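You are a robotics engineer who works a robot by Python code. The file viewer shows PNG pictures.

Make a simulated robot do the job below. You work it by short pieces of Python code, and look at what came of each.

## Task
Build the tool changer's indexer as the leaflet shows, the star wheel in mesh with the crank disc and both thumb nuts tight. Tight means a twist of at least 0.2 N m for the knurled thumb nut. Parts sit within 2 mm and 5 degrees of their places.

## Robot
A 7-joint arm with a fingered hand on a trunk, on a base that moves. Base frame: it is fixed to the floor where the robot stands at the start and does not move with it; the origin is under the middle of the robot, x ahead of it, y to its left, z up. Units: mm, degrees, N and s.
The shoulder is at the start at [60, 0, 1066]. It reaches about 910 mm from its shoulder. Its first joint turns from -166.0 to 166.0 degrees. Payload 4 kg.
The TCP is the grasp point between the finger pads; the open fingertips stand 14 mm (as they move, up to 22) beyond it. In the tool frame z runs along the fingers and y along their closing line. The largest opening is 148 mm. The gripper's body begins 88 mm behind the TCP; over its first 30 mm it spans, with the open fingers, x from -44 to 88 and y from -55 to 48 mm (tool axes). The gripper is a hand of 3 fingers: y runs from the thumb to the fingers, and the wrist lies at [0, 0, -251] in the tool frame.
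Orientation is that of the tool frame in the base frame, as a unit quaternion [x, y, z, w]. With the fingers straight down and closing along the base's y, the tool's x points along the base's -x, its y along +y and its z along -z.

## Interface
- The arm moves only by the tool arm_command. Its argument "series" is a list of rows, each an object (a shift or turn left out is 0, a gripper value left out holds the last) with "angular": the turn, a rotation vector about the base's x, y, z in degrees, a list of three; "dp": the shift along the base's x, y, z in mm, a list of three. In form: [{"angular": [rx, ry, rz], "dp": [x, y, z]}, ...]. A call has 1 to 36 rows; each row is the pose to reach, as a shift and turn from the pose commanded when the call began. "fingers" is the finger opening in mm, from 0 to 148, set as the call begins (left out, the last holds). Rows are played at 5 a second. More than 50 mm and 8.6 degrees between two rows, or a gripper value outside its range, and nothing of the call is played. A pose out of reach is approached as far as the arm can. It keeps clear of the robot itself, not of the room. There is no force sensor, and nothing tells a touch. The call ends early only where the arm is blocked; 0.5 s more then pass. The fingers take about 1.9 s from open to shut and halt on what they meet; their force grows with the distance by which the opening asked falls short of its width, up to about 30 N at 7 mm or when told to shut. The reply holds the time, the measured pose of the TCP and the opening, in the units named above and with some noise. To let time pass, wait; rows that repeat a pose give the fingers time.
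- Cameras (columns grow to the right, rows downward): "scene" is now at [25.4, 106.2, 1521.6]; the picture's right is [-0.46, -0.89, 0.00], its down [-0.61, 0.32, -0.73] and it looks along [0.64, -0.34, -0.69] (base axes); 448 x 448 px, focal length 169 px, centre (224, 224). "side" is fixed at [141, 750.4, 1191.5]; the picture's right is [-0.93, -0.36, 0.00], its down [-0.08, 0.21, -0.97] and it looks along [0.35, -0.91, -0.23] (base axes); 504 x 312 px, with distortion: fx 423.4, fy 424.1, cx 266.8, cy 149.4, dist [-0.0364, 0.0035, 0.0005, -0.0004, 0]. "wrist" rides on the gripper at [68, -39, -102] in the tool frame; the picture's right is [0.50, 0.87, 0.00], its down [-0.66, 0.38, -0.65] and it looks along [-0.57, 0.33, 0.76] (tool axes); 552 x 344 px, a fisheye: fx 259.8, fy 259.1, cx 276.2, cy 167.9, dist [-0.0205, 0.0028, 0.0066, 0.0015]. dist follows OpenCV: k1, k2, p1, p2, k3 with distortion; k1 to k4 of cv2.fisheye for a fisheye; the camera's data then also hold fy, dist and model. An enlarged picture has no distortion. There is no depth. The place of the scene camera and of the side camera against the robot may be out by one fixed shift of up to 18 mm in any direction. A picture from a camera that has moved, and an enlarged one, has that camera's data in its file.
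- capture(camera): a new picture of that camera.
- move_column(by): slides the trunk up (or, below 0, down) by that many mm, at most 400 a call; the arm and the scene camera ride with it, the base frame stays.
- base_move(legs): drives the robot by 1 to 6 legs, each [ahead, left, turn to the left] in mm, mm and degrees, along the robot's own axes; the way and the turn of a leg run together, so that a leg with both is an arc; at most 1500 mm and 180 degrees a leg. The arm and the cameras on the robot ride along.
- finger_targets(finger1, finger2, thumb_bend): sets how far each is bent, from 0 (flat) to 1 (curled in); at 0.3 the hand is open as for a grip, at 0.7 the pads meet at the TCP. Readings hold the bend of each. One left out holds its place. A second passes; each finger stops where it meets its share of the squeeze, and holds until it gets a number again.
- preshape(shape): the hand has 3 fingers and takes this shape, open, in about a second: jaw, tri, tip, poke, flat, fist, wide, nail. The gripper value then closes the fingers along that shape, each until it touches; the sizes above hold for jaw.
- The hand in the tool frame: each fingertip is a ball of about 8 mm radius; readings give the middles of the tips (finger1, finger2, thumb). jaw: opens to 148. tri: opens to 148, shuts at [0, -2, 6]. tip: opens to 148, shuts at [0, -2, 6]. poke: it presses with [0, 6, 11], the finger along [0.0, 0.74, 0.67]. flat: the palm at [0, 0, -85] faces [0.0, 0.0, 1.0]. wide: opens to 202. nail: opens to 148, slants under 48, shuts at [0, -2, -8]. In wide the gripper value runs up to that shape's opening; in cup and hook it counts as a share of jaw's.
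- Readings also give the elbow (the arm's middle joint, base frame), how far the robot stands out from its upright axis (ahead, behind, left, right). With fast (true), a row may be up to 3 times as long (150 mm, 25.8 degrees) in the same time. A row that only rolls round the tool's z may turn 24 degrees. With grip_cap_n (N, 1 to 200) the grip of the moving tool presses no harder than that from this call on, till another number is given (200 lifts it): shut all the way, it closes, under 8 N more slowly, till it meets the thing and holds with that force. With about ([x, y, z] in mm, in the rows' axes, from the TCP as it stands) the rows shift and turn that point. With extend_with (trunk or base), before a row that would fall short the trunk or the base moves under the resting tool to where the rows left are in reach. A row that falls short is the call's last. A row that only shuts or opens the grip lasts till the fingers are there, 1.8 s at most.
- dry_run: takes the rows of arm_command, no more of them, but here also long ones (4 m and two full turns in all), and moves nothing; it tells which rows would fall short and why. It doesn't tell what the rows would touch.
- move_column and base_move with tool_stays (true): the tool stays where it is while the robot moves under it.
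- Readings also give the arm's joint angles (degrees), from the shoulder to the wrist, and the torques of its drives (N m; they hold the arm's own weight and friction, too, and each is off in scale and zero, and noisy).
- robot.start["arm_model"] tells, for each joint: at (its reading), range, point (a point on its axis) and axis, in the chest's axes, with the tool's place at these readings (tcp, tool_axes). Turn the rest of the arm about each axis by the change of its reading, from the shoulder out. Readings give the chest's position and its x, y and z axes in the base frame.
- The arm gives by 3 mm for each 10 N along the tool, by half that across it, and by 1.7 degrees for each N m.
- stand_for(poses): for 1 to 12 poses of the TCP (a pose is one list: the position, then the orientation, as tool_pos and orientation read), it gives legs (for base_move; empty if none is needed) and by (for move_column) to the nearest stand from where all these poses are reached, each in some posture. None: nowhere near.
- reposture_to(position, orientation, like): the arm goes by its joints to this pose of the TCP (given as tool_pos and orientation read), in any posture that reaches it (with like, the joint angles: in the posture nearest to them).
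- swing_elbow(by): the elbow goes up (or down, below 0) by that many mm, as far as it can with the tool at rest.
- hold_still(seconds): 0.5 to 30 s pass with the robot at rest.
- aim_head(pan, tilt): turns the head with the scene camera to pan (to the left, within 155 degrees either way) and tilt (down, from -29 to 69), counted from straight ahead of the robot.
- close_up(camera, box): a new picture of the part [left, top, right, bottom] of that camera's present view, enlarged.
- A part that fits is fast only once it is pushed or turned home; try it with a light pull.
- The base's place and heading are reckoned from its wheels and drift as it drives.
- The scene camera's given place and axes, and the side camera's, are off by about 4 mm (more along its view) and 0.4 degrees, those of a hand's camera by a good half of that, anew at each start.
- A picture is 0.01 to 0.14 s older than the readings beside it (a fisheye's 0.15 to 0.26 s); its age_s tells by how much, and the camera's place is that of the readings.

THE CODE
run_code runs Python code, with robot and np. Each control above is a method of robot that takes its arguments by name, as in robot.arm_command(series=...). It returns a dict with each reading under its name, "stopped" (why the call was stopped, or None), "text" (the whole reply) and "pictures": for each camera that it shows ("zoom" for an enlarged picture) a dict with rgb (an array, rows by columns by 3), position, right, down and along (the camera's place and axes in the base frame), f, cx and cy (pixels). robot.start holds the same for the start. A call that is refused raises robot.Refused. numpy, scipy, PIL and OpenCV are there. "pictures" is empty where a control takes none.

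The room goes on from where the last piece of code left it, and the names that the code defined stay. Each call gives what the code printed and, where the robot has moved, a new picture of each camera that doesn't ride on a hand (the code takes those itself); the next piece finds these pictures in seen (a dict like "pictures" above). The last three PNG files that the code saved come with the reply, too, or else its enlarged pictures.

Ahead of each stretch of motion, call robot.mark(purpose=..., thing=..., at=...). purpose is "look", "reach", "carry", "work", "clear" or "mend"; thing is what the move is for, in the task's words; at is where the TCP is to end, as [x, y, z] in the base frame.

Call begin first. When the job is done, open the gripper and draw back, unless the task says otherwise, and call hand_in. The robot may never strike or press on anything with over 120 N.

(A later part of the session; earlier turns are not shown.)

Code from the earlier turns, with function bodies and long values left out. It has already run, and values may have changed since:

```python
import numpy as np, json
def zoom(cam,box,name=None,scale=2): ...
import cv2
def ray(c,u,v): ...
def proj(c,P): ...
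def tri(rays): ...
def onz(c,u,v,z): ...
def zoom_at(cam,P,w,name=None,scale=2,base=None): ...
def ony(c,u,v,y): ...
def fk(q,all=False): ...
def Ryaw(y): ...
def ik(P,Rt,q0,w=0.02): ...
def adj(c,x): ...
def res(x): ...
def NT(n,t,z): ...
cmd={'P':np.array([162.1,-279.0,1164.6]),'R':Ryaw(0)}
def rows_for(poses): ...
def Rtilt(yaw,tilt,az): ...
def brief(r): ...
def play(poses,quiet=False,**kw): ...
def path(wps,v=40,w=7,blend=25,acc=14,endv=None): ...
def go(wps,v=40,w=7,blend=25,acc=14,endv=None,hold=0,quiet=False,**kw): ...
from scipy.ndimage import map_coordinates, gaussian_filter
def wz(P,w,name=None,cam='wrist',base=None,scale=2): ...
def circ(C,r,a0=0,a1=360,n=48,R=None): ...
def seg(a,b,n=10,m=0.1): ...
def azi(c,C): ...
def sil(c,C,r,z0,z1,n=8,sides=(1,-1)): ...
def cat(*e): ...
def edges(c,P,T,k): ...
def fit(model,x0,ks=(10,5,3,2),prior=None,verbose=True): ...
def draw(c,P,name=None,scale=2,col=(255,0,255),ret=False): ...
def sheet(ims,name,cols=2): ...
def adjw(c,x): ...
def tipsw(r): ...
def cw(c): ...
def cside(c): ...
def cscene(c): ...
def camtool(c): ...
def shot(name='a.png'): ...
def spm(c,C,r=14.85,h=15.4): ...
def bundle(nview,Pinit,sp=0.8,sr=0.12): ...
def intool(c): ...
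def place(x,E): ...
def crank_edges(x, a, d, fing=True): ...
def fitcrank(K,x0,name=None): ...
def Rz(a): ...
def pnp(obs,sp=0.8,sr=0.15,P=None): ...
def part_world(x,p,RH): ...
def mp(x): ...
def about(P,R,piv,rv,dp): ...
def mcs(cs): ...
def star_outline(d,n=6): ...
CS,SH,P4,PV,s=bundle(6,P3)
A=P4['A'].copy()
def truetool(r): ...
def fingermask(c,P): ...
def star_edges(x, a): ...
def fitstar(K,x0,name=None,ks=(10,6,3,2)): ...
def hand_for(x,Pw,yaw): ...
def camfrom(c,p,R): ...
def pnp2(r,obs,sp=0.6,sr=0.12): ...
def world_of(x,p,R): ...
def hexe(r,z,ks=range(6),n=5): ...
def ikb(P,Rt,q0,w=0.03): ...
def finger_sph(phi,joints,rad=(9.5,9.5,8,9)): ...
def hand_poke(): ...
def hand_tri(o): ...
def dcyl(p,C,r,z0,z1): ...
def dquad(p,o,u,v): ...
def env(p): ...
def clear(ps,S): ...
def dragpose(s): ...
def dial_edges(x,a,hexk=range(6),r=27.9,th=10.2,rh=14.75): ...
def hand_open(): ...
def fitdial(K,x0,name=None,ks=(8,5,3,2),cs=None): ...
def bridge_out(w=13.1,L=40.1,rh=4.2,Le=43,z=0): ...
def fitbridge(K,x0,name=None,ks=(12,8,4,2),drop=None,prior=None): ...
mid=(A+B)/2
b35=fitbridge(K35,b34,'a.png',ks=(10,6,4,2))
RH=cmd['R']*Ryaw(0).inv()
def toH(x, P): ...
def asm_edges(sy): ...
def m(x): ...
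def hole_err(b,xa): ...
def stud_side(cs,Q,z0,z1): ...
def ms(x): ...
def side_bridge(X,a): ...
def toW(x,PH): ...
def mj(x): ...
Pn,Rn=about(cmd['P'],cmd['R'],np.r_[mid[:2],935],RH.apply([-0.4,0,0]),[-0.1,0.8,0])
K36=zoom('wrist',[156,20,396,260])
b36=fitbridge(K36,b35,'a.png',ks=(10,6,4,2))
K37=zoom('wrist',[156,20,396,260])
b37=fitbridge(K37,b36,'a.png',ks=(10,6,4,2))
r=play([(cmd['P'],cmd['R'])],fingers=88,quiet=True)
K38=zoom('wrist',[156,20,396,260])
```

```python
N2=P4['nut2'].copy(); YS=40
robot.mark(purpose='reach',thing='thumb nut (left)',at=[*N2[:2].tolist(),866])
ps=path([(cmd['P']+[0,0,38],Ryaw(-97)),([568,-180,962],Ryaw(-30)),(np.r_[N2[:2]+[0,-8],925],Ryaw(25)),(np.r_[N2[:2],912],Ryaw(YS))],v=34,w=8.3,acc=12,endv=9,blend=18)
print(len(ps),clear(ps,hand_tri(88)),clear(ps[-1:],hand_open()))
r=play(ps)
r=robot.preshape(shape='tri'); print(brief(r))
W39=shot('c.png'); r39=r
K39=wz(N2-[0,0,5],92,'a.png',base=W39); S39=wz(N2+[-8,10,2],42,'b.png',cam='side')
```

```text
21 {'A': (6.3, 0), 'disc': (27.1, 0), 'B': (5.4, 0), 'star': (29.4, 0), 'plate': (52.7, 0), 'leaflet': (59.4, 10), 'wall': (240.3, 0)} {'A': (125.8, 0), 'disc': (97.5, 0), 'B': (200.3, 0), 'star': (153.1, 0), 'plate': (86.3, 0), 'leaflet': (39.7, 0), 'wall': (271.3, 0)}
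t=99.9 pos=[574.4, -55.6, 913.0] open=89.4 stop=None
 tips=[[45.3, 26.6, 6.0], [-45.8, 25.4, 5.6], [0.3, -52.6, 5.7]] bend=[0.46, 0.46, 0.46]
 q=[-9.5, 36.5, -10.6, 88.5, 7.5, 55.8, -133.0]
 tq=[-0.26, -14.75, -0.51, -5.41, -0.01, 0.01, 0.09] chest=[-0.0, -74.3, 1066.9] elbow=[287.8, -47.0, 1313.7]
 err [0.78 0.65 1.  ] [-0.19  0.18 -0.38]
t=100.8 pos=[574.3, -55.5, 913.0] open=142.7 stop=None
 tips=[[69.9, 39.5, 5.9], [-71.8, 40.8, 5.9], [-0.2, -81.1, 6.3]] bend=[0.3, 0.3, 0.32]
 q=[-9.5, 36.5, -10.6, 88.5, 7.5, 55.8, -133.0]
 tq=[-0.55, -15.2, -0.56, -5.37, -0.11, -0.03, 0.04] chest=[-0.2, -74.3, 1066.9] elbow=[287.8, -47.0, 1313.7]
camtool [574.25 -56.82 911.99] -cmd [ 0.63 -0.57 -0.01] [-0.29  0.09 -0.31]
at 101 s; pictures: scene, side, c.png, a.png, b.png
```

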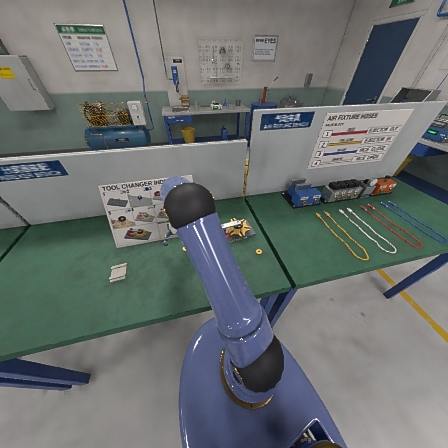

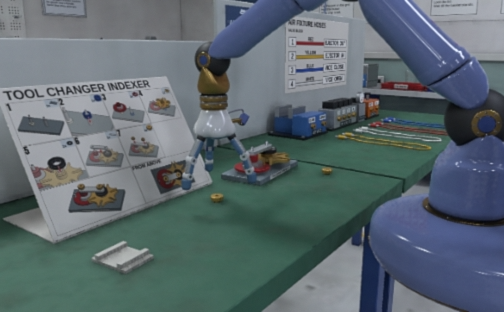

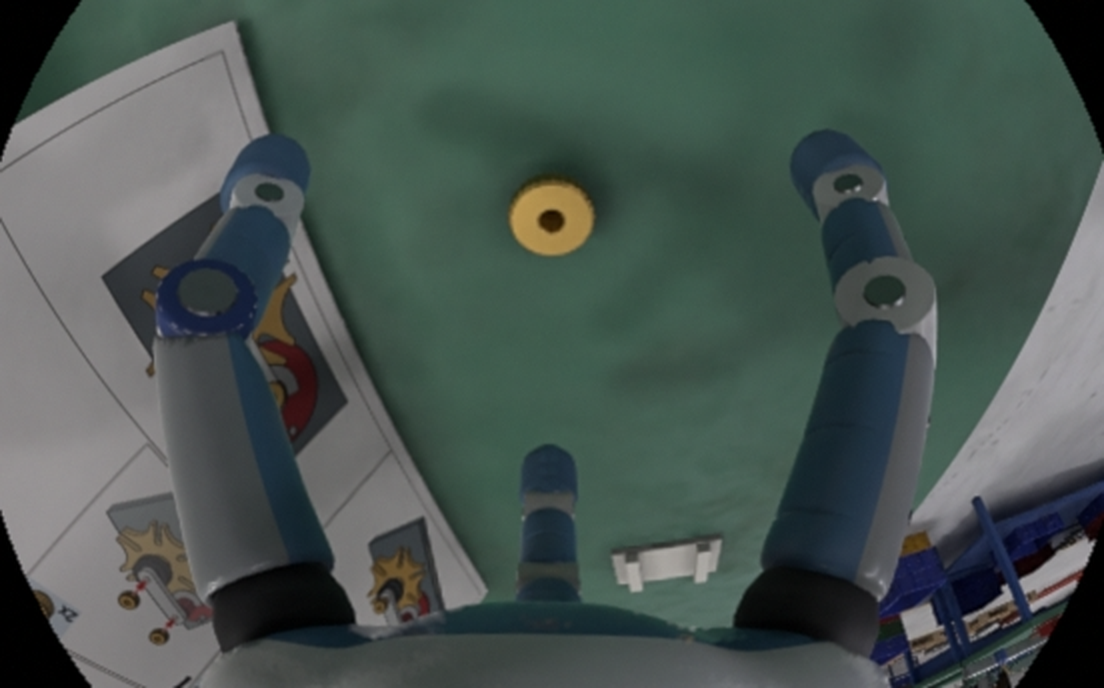

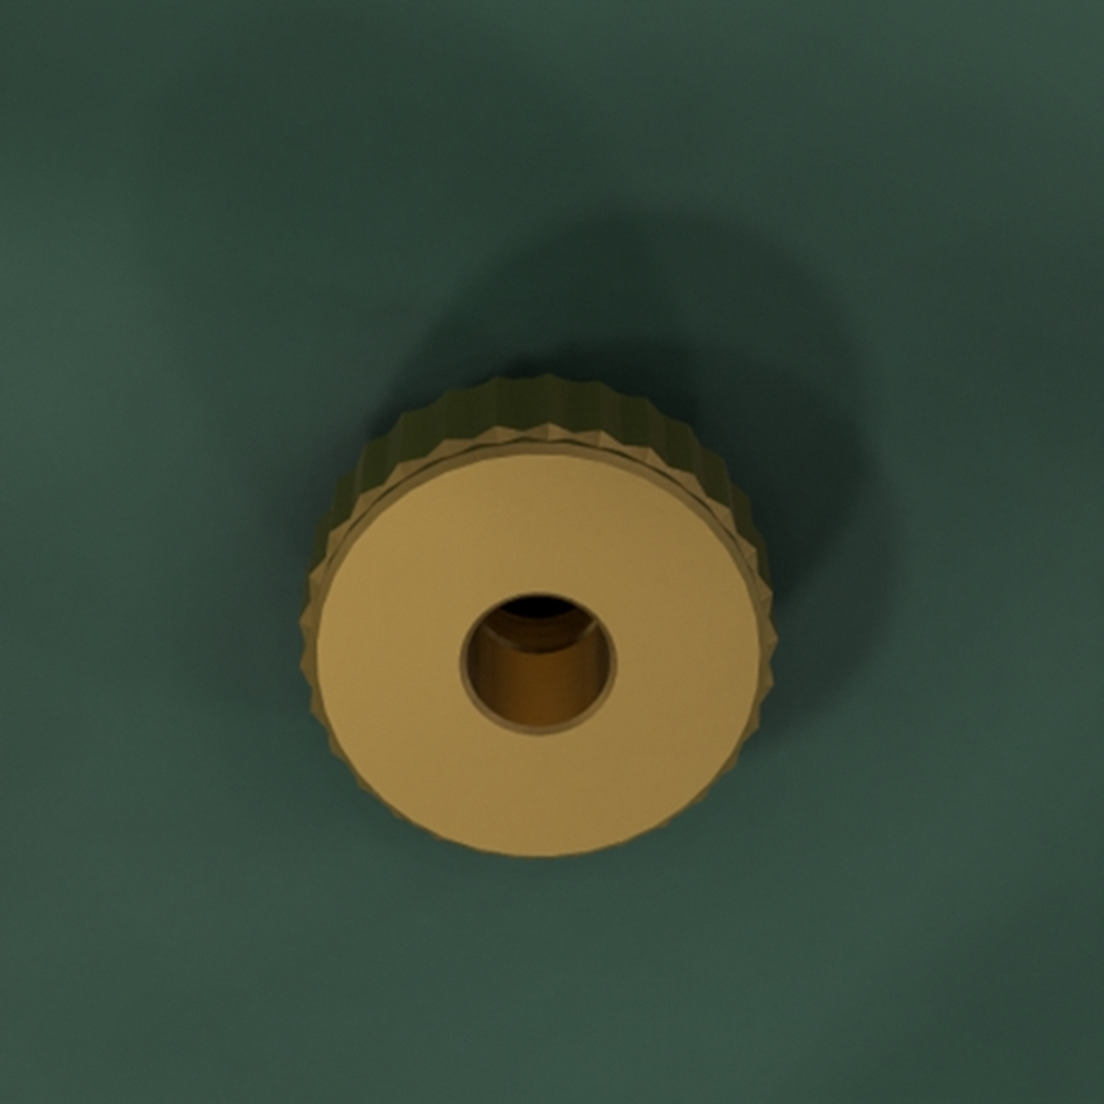

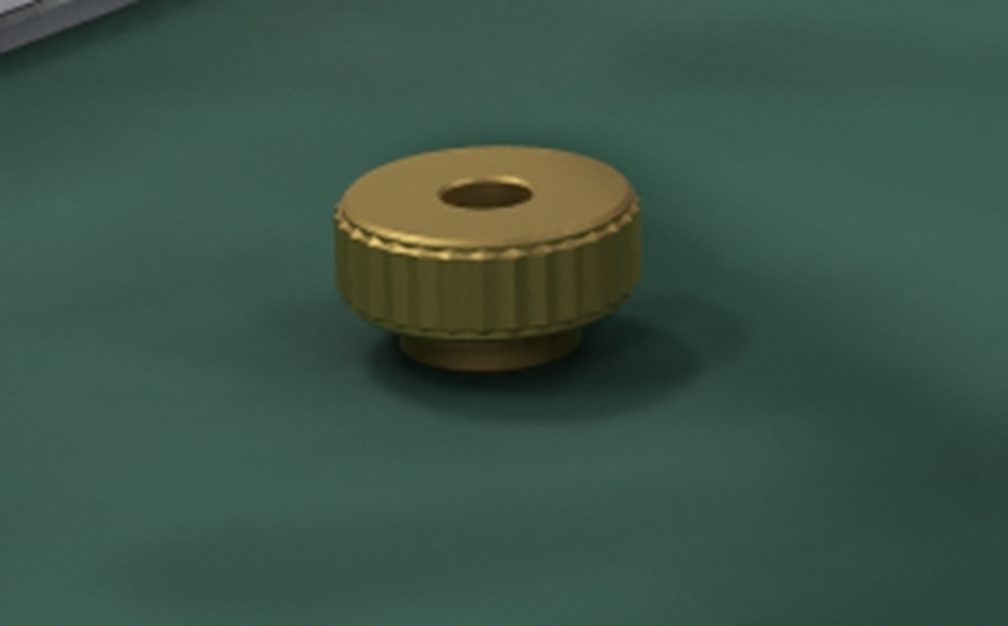

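```python
cs=cside(S39)
def m(x):
    C=np.r_[x[:3]]; a=azi(cs,C); return [(cs,*cat(circ(C,x[3],a+100,a+260,30),circ(C,x[4],0,360,24),circ(C-[0,0,x[5]],x[6],a-70,a+70,20)))]
xn=fit(m,[*N2,13.4,4.6,14.8,8.6],ks=(5,3,2),prior=lambda y:[(y[:2]-N2[:2])@np.array([.47,-.88])*20])
c=intool(K39); zn=863.05-912.2
o,d=ray(c,538/2,663/2); n0=o+d*(zn-o[2])/d[2]
def m(x):
    C=np.r_[x[:2],zn]; return [(c,*cat(circ(C,x[2],0,360,60),circ(C,x[3],0,360,30)))]
xn2=fit(m,[*n0[:2],13.3,4.7],ks=(4,3,2)); draw(c,m(xn2)[0][1],'a.png')
RN,RHOLE=xn2[2:4]
def fitnut(K,x0,name=None,ks=(16,10,5,2),tilt=False):
    c=intool(K)
    def m(x):
        X=np.r_[x[:3],0,x[3],x[4]]; return [(c,*place(X,cat(circ([0,0,0],RN,0,360,72),circ([0,0,0],RHOLE,0,360,30))))]
    x=fit(m,x0,ks=ks,prior=lambda y:y[3:5]*(0.3 if tilt else 20))
    if name: draw(c,m(x)[0][1],name)
    return x
def nut_guess(K,z):
    """centre of the bright brass top face"""
    im=K['rgb'].astype(int); mk=((im[...,0]>im[...,2]*1.5)&(im[...,0]>im[...,1]*1.08)&(im[...,0]>90)).astype(np.uint8)
    mk=cv2.morphologyEx(mk,cv2.MORPH_OPEN,np.ones((9,9),np.uint8)); cn,_=cv2.findContours(mk,cv2.RETR_EXTERNAL,cv2.CHAIN_APPROX_NONE); k=max(cn,key=cv2.contourArea)
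    (u,v),_,_=cv2.fitEllipse(cv2.convexHull(k)); p_=onz(intool(K),u,v,z); return np.r_[p_,0,0]
RH=cmd['R']*Ryaw(0).inv()
g=cmd['P']+RH.apply(np.r_[xn2[:2]-[0.8,0.5],0])+[0,0,zn+2.6]; print(g)
ps=[(cmd['P']+(g-cmd['P'])*s,cmd['R']) for s in (.05,.15,.3,.48,.66,.81,.92,.98,1)]
r=play(ps,fingers=42)
K40=zoom('wrist',[221,95,331,205]); n40=fitnut(K40,nut_guess(K40,-2.6),'a.png')
S40=wz(N2+[-8,10,2],42,'b.png',cam='side')
```

```text
fit [573.62 -56.25 862.88  13.52   4.03  14.33   8.57] med res px 0.24 n 82
fit [ 0.48  0.98 13.21  4.65] med res px 0.19 n 94
[573.07 -56.09 865.45]
t=103.1 pos=[573.0, -56.0, 865.1] open=42.6 stop=None
 tips=[[20.3, 12.0, 4.5], [-21.8, 11.3, 5.0], [0.3, -31.0, 6.1]] bend=[0.61, 0.61, 0.57]
 q=[-9.7, 40.5, -10.7, 90.7, 9.0, 49.7, -134.0]
 tq=[-0.52, -15.88, -0.68, -5.03, -0.08, -0.03, 0.02] chest=[0.2, -74.5, 1064.7] elbow=[303.5, -38.4, 1296.6]
 err [-0.07  0.09 -0.35] [-0.15  0.07 -0.38]
fit [-1.46 -1.    1.69 -0.01 -0.  ] med res px 0.65 n 79
at 103 s; pictures: scene, side, a.png, b.png
```

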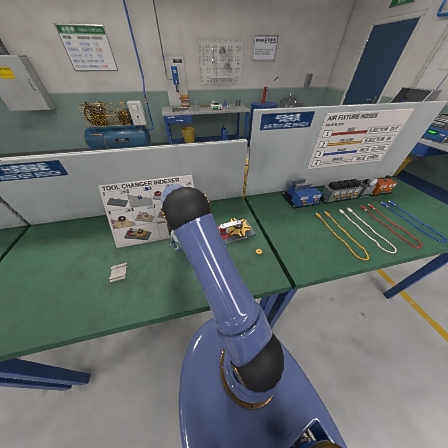

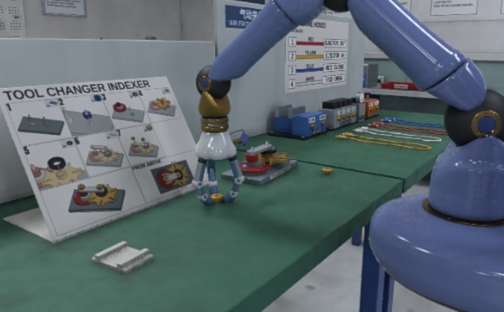

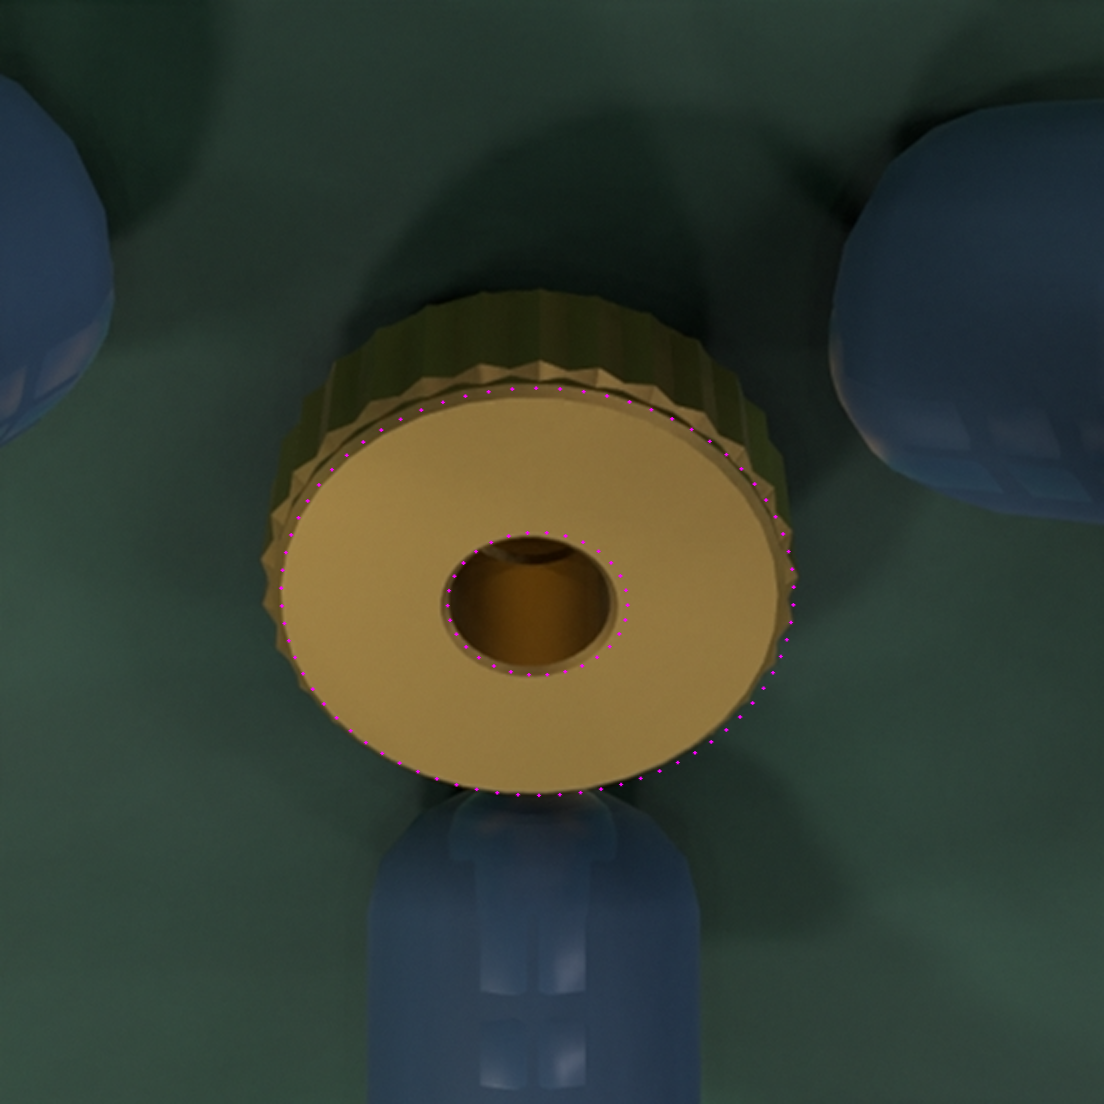

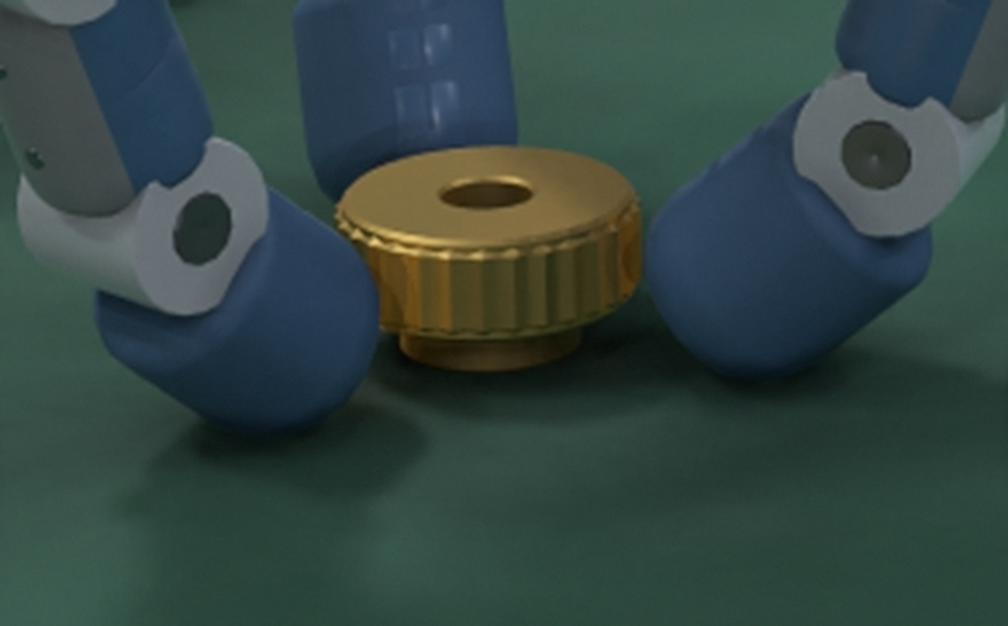

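```python
def nut_guess(K,z):
    im=K['rgb'].astype(float); R_=gaussian_filter(im[...,0],1)
    mk=((im[...,0]>im[...,2]*1.4)&(im[...,0]>im[...,1]*1.05)).astype(np.uint8)
    mk=cv2.morphologyEx(mk,cv2.MORPH_OPEN,np.ones((7,7),np.uint8)); cn,_=cv2.findContours(mk,cv2.RETR_EXTERNAL,cv2.CHAIN_APPROX_NONE); k=max(cn,key=cv2.contourArea)
    (u,v),_,_=cv2.fitEllipse(cv2.convexHull(k)); c=intool(K); p_=onz(c,u,v,z)
    # coarse search: radial step of both rims
    G=np.sqrt(gaussian_filter(im,(1.2,1.2,0)))[...,0]; best=(-1e9,None); ca,_=circ([0,0,0],1,0,360,48)
    def val(P): q=proj(c,P)-.5; return map_coordinates(G,[q[:,1],q[:,0]],order=1,mode='nearest')
    for dx in np.arange(-2.5,2.6,.15):
        for dy in np.arange(-2.5,2.6,.15):
            C=p_+[dx,dy,0]; s=np.clip(val(C+ca*(RHOLE+.25))-val(C+ca*(RHOLE-.35)),-1.5,1.5).mean()+np.clip(val(C+ca*(RN-.25))-val(C+ca*(RN+.3)),-1.5,1.5).mean()
            if s>best[0]: best=(s,C)
    return np.r_[best[1],0,0]
n40=fitnut(K40,nut_guess(K40,-2.3),ks=(3,2,2))
r=play([(cmd['P'],cmd['R'])],fingers=0,grip_cap_n=7)
K41=zoom('wrist',[221,95,331,205]); n41=fitnut(K41,nut_guess(K41,n40[2]),ks=(3,2,2))
robot.mark(purpose='carry',thing='thumb nut (left)',at=[*A[:2].tolist(),948])
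r=go([(cmd['P']+[0,0,18],cmd['R'])],v=8,acc=4,hold=2)
K42=zoom('wrist',[221,95,331,205]); n42=fitnut(K42,nut_guess(K42,n41[2]),'a.png',ks=(3,2,2),tilt=True)
S42=wz(N2+[-8,10,20],42,'b.png',cam='side')
```

```text
fit [ 1.05 -0.08 -1.45  0.01 -0.34] med res px 0.22 n 109
t=104.6 pos=[573.1, -56.1, 865.0] open=25.2 stop=None
 tips=[[15.5, 9.0, 4.8], [-15.9, 8.9, 5.2], [-0.7, -20.6, 5.2]] bend=[0.65, 0.65, 0.63]
 q=[-9.7, 40.5, -10.7, 90.7, 9.0, 49.7, -134.0]
 tq=[-0.61, -15.2, -0.71, -5.14, -0.08, 0.0, 0.03] chest=[0.2, -74.5, 1064.7] elbow=[303.5, -38.4, 1296.6]
 err [ 0.03 -0.01 -0.45] [-0.15  0.07 -0.38]
fit [ 0.13 -1.61 -0.79  0.   -0.  ] med res px 0.47 n 60
t=106.1 pos=[572.9, -57.1, 883.5] open=25.1 stop=None
 tips=[[16.0, 9.2, 6.3], [-15.9, 8.9, 5.2], [-0.7, -20.6, 5.2]] bend=[0.65, 0.65, 0.63]
 q=[-9.7, 38.7, -10.8, 90.1, 8.4, 52.1, -133.7]
 tq=[-0.21, -15.0, -0.57, -5.54, -0.09, 0.05, 0.05] chest=[0.2, -74.5, 1064.7] elbow=[296.3, -44.5, 1302.7]
 err [-0.17 -1.01  0.05] [-0.15  0.07 -0.38]
fit [-0.73 -1.53  0.94 -1.62 -2.15] med res px 0.47 n 68
at 106 s; pictures: scene, side, a.png, b.png
```

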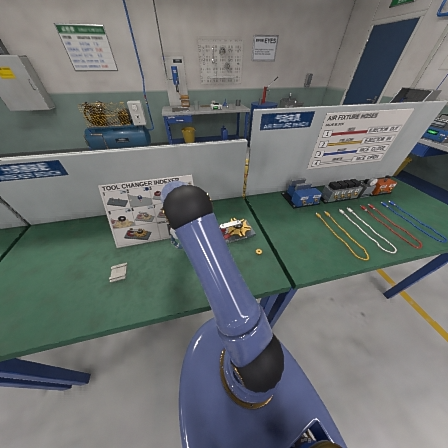

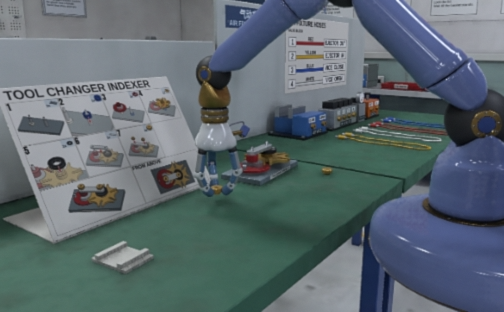

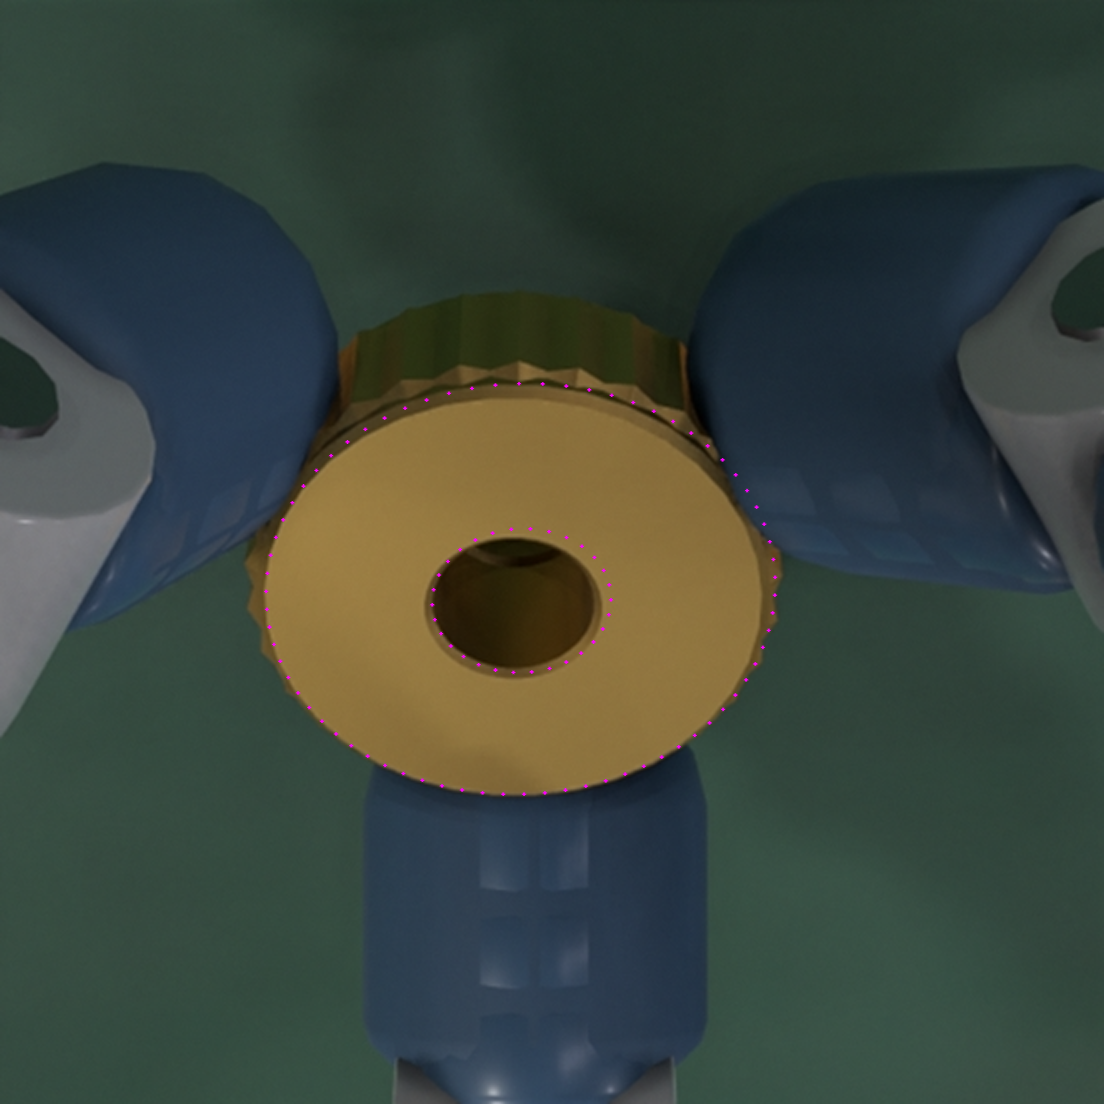

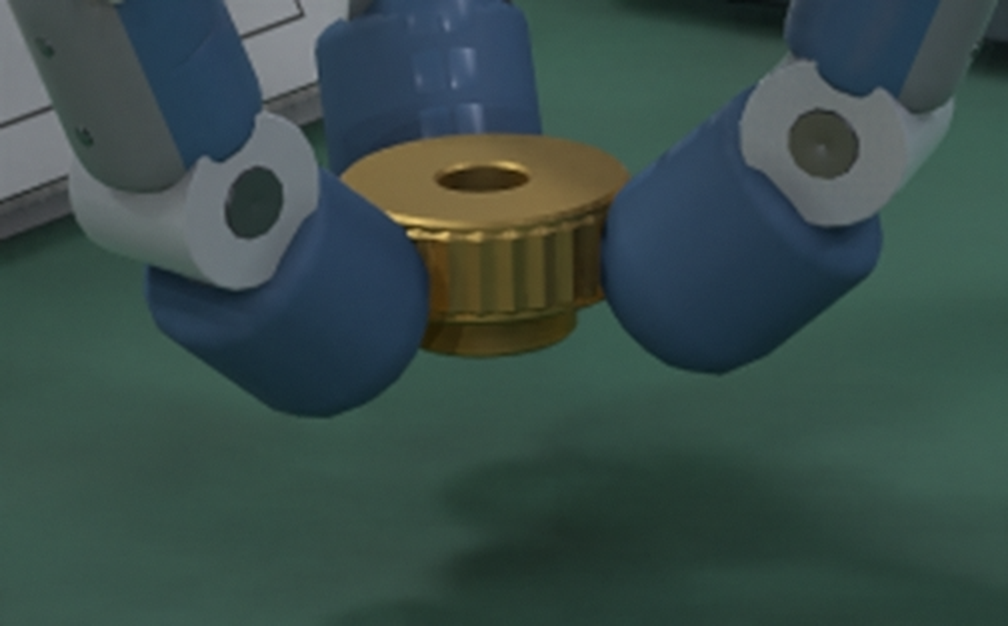

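```python
from scipy.optimize import minimize
def fitnut(K,z0,name=None,dz=(-1.5,0,1.5),xy0=None,sz=2.5):
    c=intool(K); im=K['rgb'].astype(float)
    G=np.log(gaussian_filter(im[...,0],0.9)+8); ca,_=circ([0,0,0],1,0,360,72)
    def val(P): q=proj(c,P)-.5; return map_coordinates(G,[q[:,1],q[:,0]],order=1,mode='nearest')
    def sc(C,w):
        f=lambda d:np.tanh(d/0.12).mean()
        return 0.6*f(val(C+ca*(RHOLE+w))-val(C+ca*(RHOLE-w)))+f(val(C+ca*(RN-w))-val(C+ca*(RN+w)))+0.25*(w<.2)*0
    def sc2(C,w):
        # a step at the rim, and flat just inside it
        return sc(C,w)-2*np.tanh(np.abs(val(C+ca*(RN-w))-val(C+ca*(RN-w-.8)))/.15).mean()*.5-np.tanh(np.abs(val(C+ca*(RHOLE+w))-val(C+ca*(RHOLE+w+.8)))/.15).mean()*.6
    o=np.array(c['position']); p0=np.r_[xy0 if xy0 is not None else [0,0],z0]
    best=max(((sc2(p0+[dx,dy,0],.3),tuple(p0+[dx,dy,0])) for dx in np.arange(-3.6,3.7,.3) for dy in np.arange(-3.6,3.7,.3)))
    C=np.array(best[1]); d=(C-o)/np.linalg.norm(C-o); res=[]
    for t in dz:
        s=minimize(lambda x:-sc2(x,.13)+0.01*((x[2]-z0)/sz)**2,C+d*t,method='Nelder-Mead',options=dict(initial_simplex=C+d*t+np.array([[0,0,0],[.15,0,0],[0,.15,0],d*.8]),xatol=.01,fatol=1e-4)); res.append((s.fun,tuple(s.x)))
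    f,C=min(res); C=np.array(C); print('nut top in hand',C,'score',round(-f,2))
    if name: draw(c,np.vstack([C+ca*RN,C+ca[::2]*RHOLE]),name)
    return C
n39=fitnut(K39,zn); n40=fitnut(K40,-2);n41=fitnut(K41,-2);n42=fitnut(K42,-2,'a.png')
```

```text
nut top in hand [  1.15   1.37 -50.75] score 0.88
nut top in hand [ 1.6   0.23 -2.34] score 0.88
nut top in hand [ 1.68 -0.87 -2.04] score 0.87
nut top in hand [ 1.92 -0.57 -2.02] score 0.86
at 106 s; pictures: a.png
```

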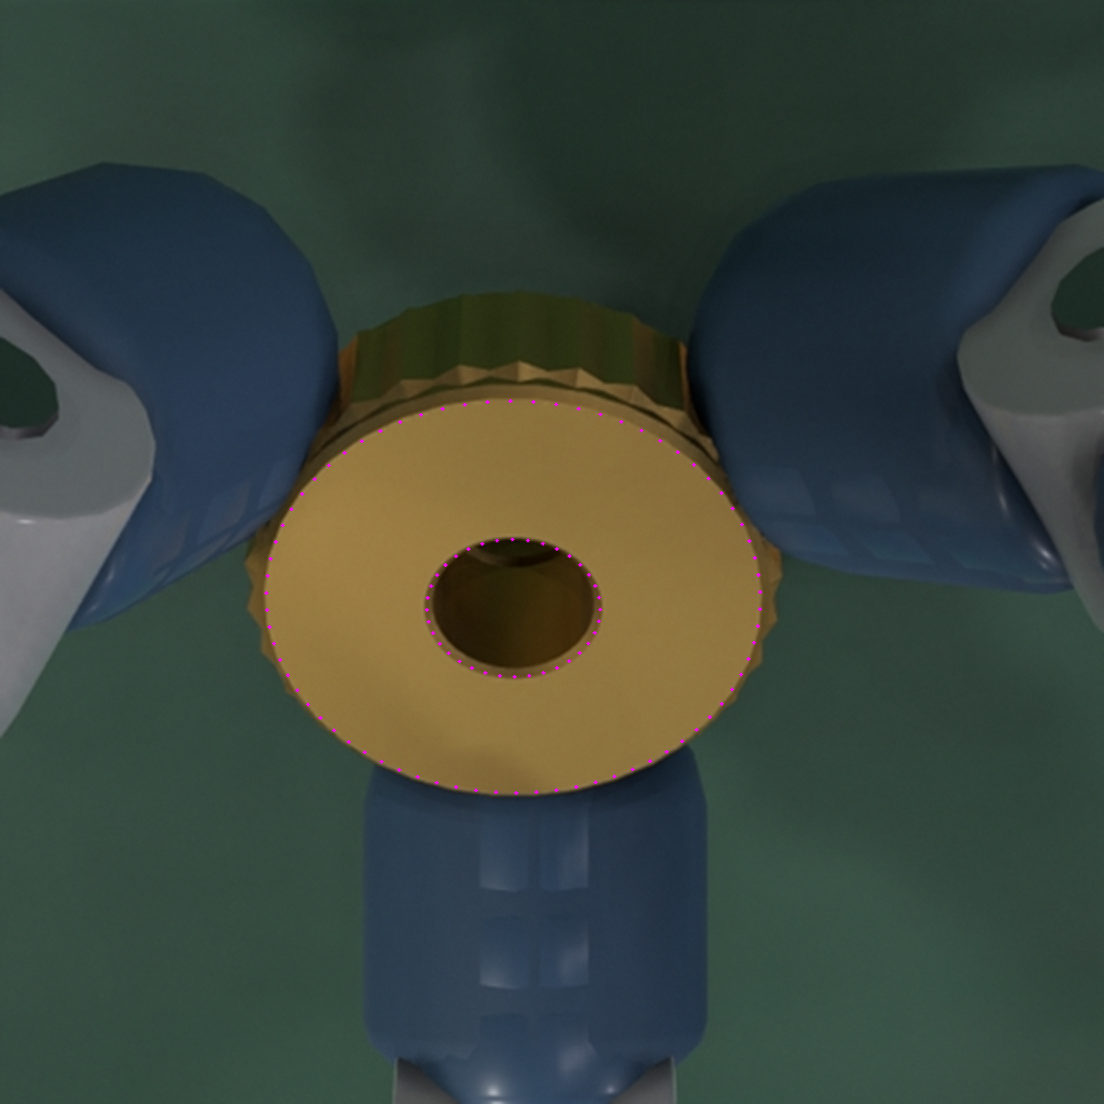

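```python
nT=np.array([0.0,-1.5,-1.6])
def at_nut(Q,ztop,yaw,nT): return np.r_[Q[:2],ztop]-Rz(yaw).apply(nT),Ryaw(yaw)
Ph,Rh=at_nut(A,931.1+3+14.5,YS,nT); OFF=np.array([0.3,-0.3,0.2])
ps=path([([573,-110,950],Ryaw(YS)),(Ph+[0,22,20],Rh),(Ph-OFF,Rh)],v=30,acc=10,endv=4,blend=18)
print(len(ps),clear(ps[:-3],hand_tri(28)))
r=play(ps+[ps[-1]])
W43=shot(None); r43=r
K43=zoom('wrist',[221,95,331,205]); n43=fitnut(K43,-2)
Kw=zoom('wrist',[176,40,376,240],'a.png')
S43=wz(A+[-5,10,4],42,'b.png',cam='side')
```

```text
14 {'A': (14.3, 10), 'disc': (54.2, 10), 'B': (66.0, 10), 'star': (57.7, 10), 'plate': (79.9, 6), 'leaflet': (71.9, 0), 'wall': (247.6, 10)}
t=109.2 pos=[575.0, -260.1, 948.8] open=24.7 stop=None
 tips=[[16.7, 9.1, 4.7], [-15.9, 8.9, 5.2], [-0.4, -20.0, 6.3]] bend=[0.65, 0.65, 0.63]
 q=[11.8, 39.1, -12.8, 76.8, 8.8, 65.1, -155.3]
 tq=[-0.42, -16.51, -0.82, -5.7, -0.09, -0.09, 0.06] chest=[-0.3, -74.4, 1066.1] elbow=[293.9, -134.7, 1307.1]
 err [ 1.87  0.94 -1.2 ] [-0.15  0.07 -0.38]
camtool [ 574.27 -260.24  949.16] -cmd [ 1.15  0.8  -0.84] [-0.29  0.15 -0.33]
nut top in hand [ 2.04 -0.92 -1.84] score 0.86
at 109 s; pictures: scene, side, a.png, b.png
```

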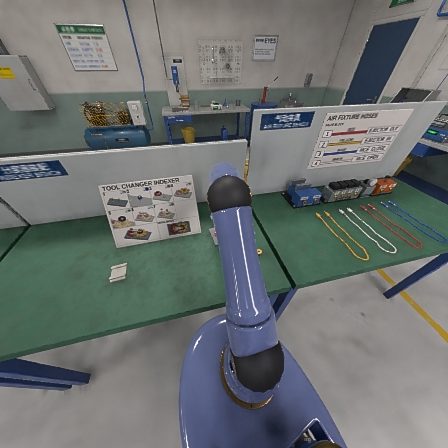

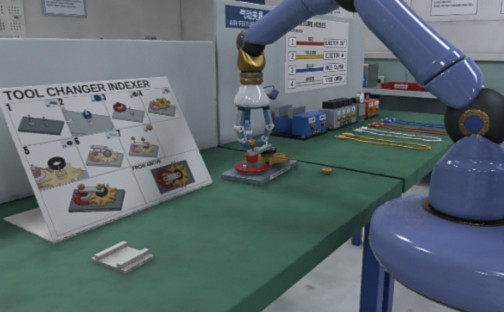

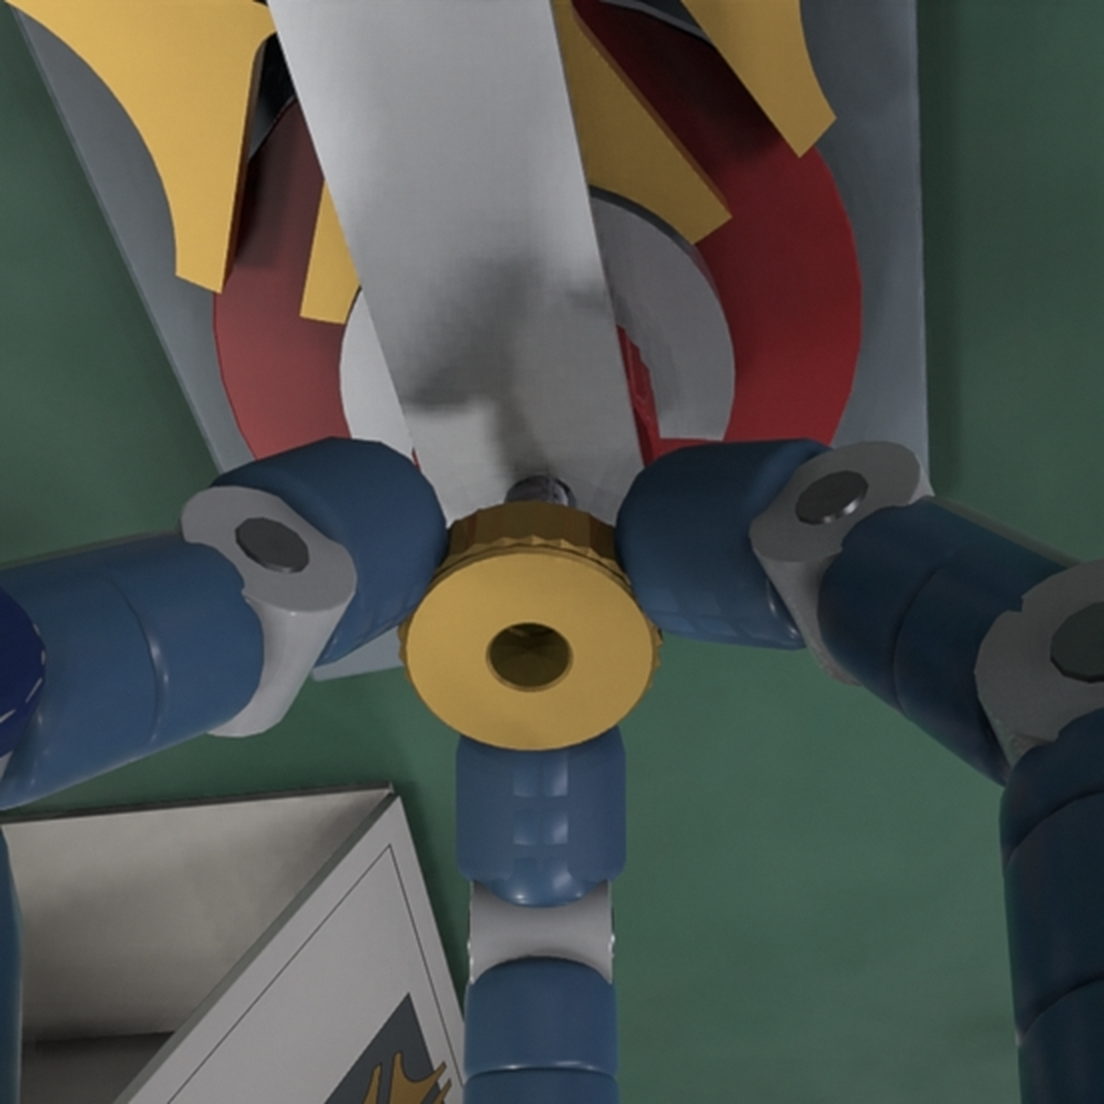

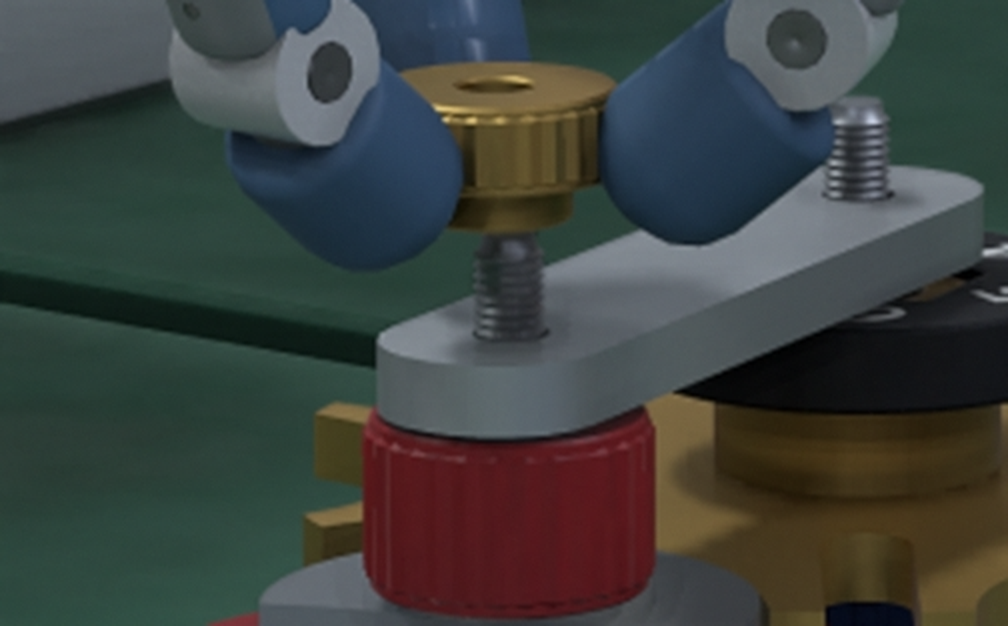

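```python
draw(K43,None,'a.png')
def side_lat(S,u,v,Q):
    cs=cside(S); o,d=ray(cs,u/2,v/2); s=((Q-o)[:2]@d[:2])/(d[:2]@d[:2]); P=o+s*d; e=np.array([-d[1],d[0],0]);e/=np.linalg.norm(e); return (P-Q)@e,P[2],e
for n,(u,v) in dict(nuttop=(495.5,84),collar=(498,214),studtop=(508,245),studbase=(510,334)).items(): print(n,side_lat(S43,u,v,A))
c=intool(Kw); RH=cmd['R']*Ryaw(0).inv()
zb=n43[2]-(947.6-919.4)
sb=onz(c,541/2,476/2,zb); eH=np.array([np.cos(np.radians(30)),np.sin(np.radians(30)),0]); sb=sb+eH*4.2
print('stud base in hand',sb,'nut-stud world',RH.apply(n43-sb),'lateral',(n43-sb)@np.cross([0,0,1],eH))
```

```text
nuttop (np.float64(1.400852514875806), np.float64(948.2347003998228), array([0.92, 0.39, 0.  ]))
collar (np.float64(1.2321700803125462), np.float64(933.5507291144279), array([0.92, 0.39, 0.  ]))
studtop (np.float64(0.15270541919969355), np.float64(930.0283307339223), array([0.92, 0.39, 0.  ]))
studbase (np.float64(0.00237107273526186), np.float64(919.909167733327), array([0.92, 0.39, 0.  ]))
stud base in hand [ -0.3   -0.98 -30.04] nut-stud world [ 1.75  1.55 28.2 ] lateral -1.1185947679760817
at 109 s; pictures: a.png
```

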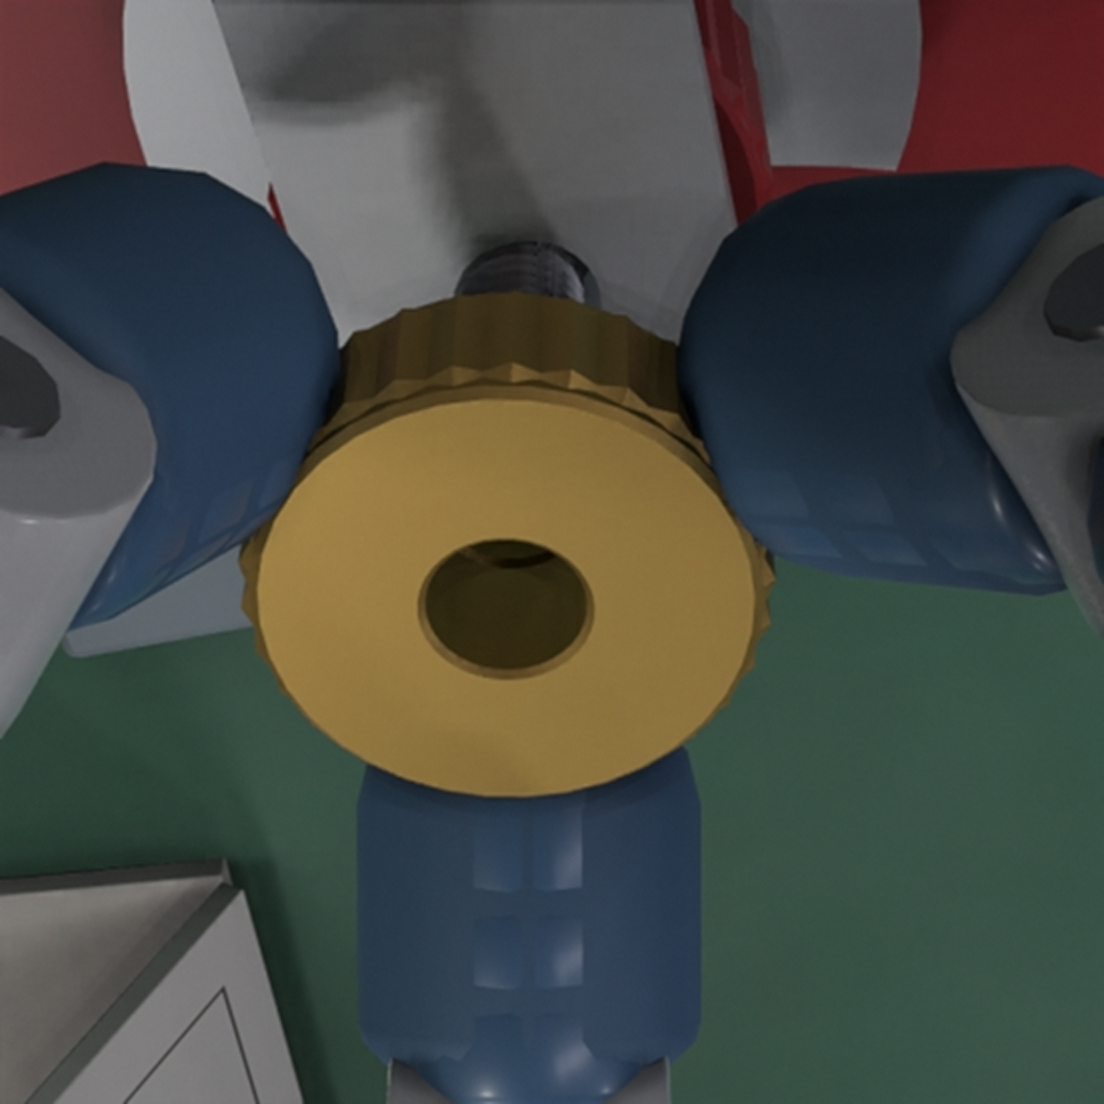

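```python
Pn=cmd['P']+[-1.3,-0.4,0]
r=play([(Pn+[0,0,-z],cmd['R']) for z in(0.4,1.2,2.3,3.4,4.2,4.5)])
K44=zoom('wrist',[221,95,331,205]); n44=fitnut(K44,-2,'a.png')
S44=wz(A+[-5,10,4],42,'b.png',cam='side'); print(r['text'])
```

```text
t=110.6 pos=[572.0, -261.9, 945.5] open=24.8 stop=None
 tips=[[16.7, 9.1, 4.7], [-15.9, 8.9, 5.2], [0.2, -20.3, 5.7]] bend=[0.65, 0.65, 0.63]
 q=[11.9, 39.1, -12.7, 77.6, 8.7, 64.3, -155.4]
 tq=[-0.63, -16.27, -0.64, -5.1, -0.06, 0.21, 0.04] chest=[-0.3, -74.4, 1066.1] elbow=[291.6, -132.3, 1305.5]
 err [ 0.17 -0.46  0.  ] [-0.15  0.07 -0.38]
nut top in hand [ 2.04 -0.92 -1.83] score 0.86
clock: 110.6
tool_pos: [572.0, -261.9, 945.5]
orientation: [-0.339, 0.941, -0.001, -0.001]
opening: 24.8
shape: tri
bend: [0.65, 0.65, 0.63]
fingertips: [[16.7, 9.1, 4.7], [-15.9, 8.9, 5.2], [0.2, -20.3, 5.7]]
joint angles: [11.9, 39.1, -12.7, 77.6, 8.7, 64.3, -155.4]
joint torques: [-0.63, -16.27, -0.64, -5.1, -0.06, 0.21, 0.04]
elbow: [291.6, -132.3, 1305.5]
joints allow a turn about the tool's z of: [360.0, -50.0]
trunk travel left (down, up): [-501.0, 89.0]
robot x, y, heading: [-0.9, -75.1, -0.2]
stands out: [624.0, 285.0, 306.0, 299.0]
chest position: [-0.3, -74.4, 1066.1]
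chest axes: [[1.0, -0.0009, -0.0002], [0.0009, 1.0, 0.0], [0.0002, 0.0, 1.0]]
head pan, tilt: [-27.6, 43.5]
at 111 s; pictures: scene, side, a.png, b.png
```

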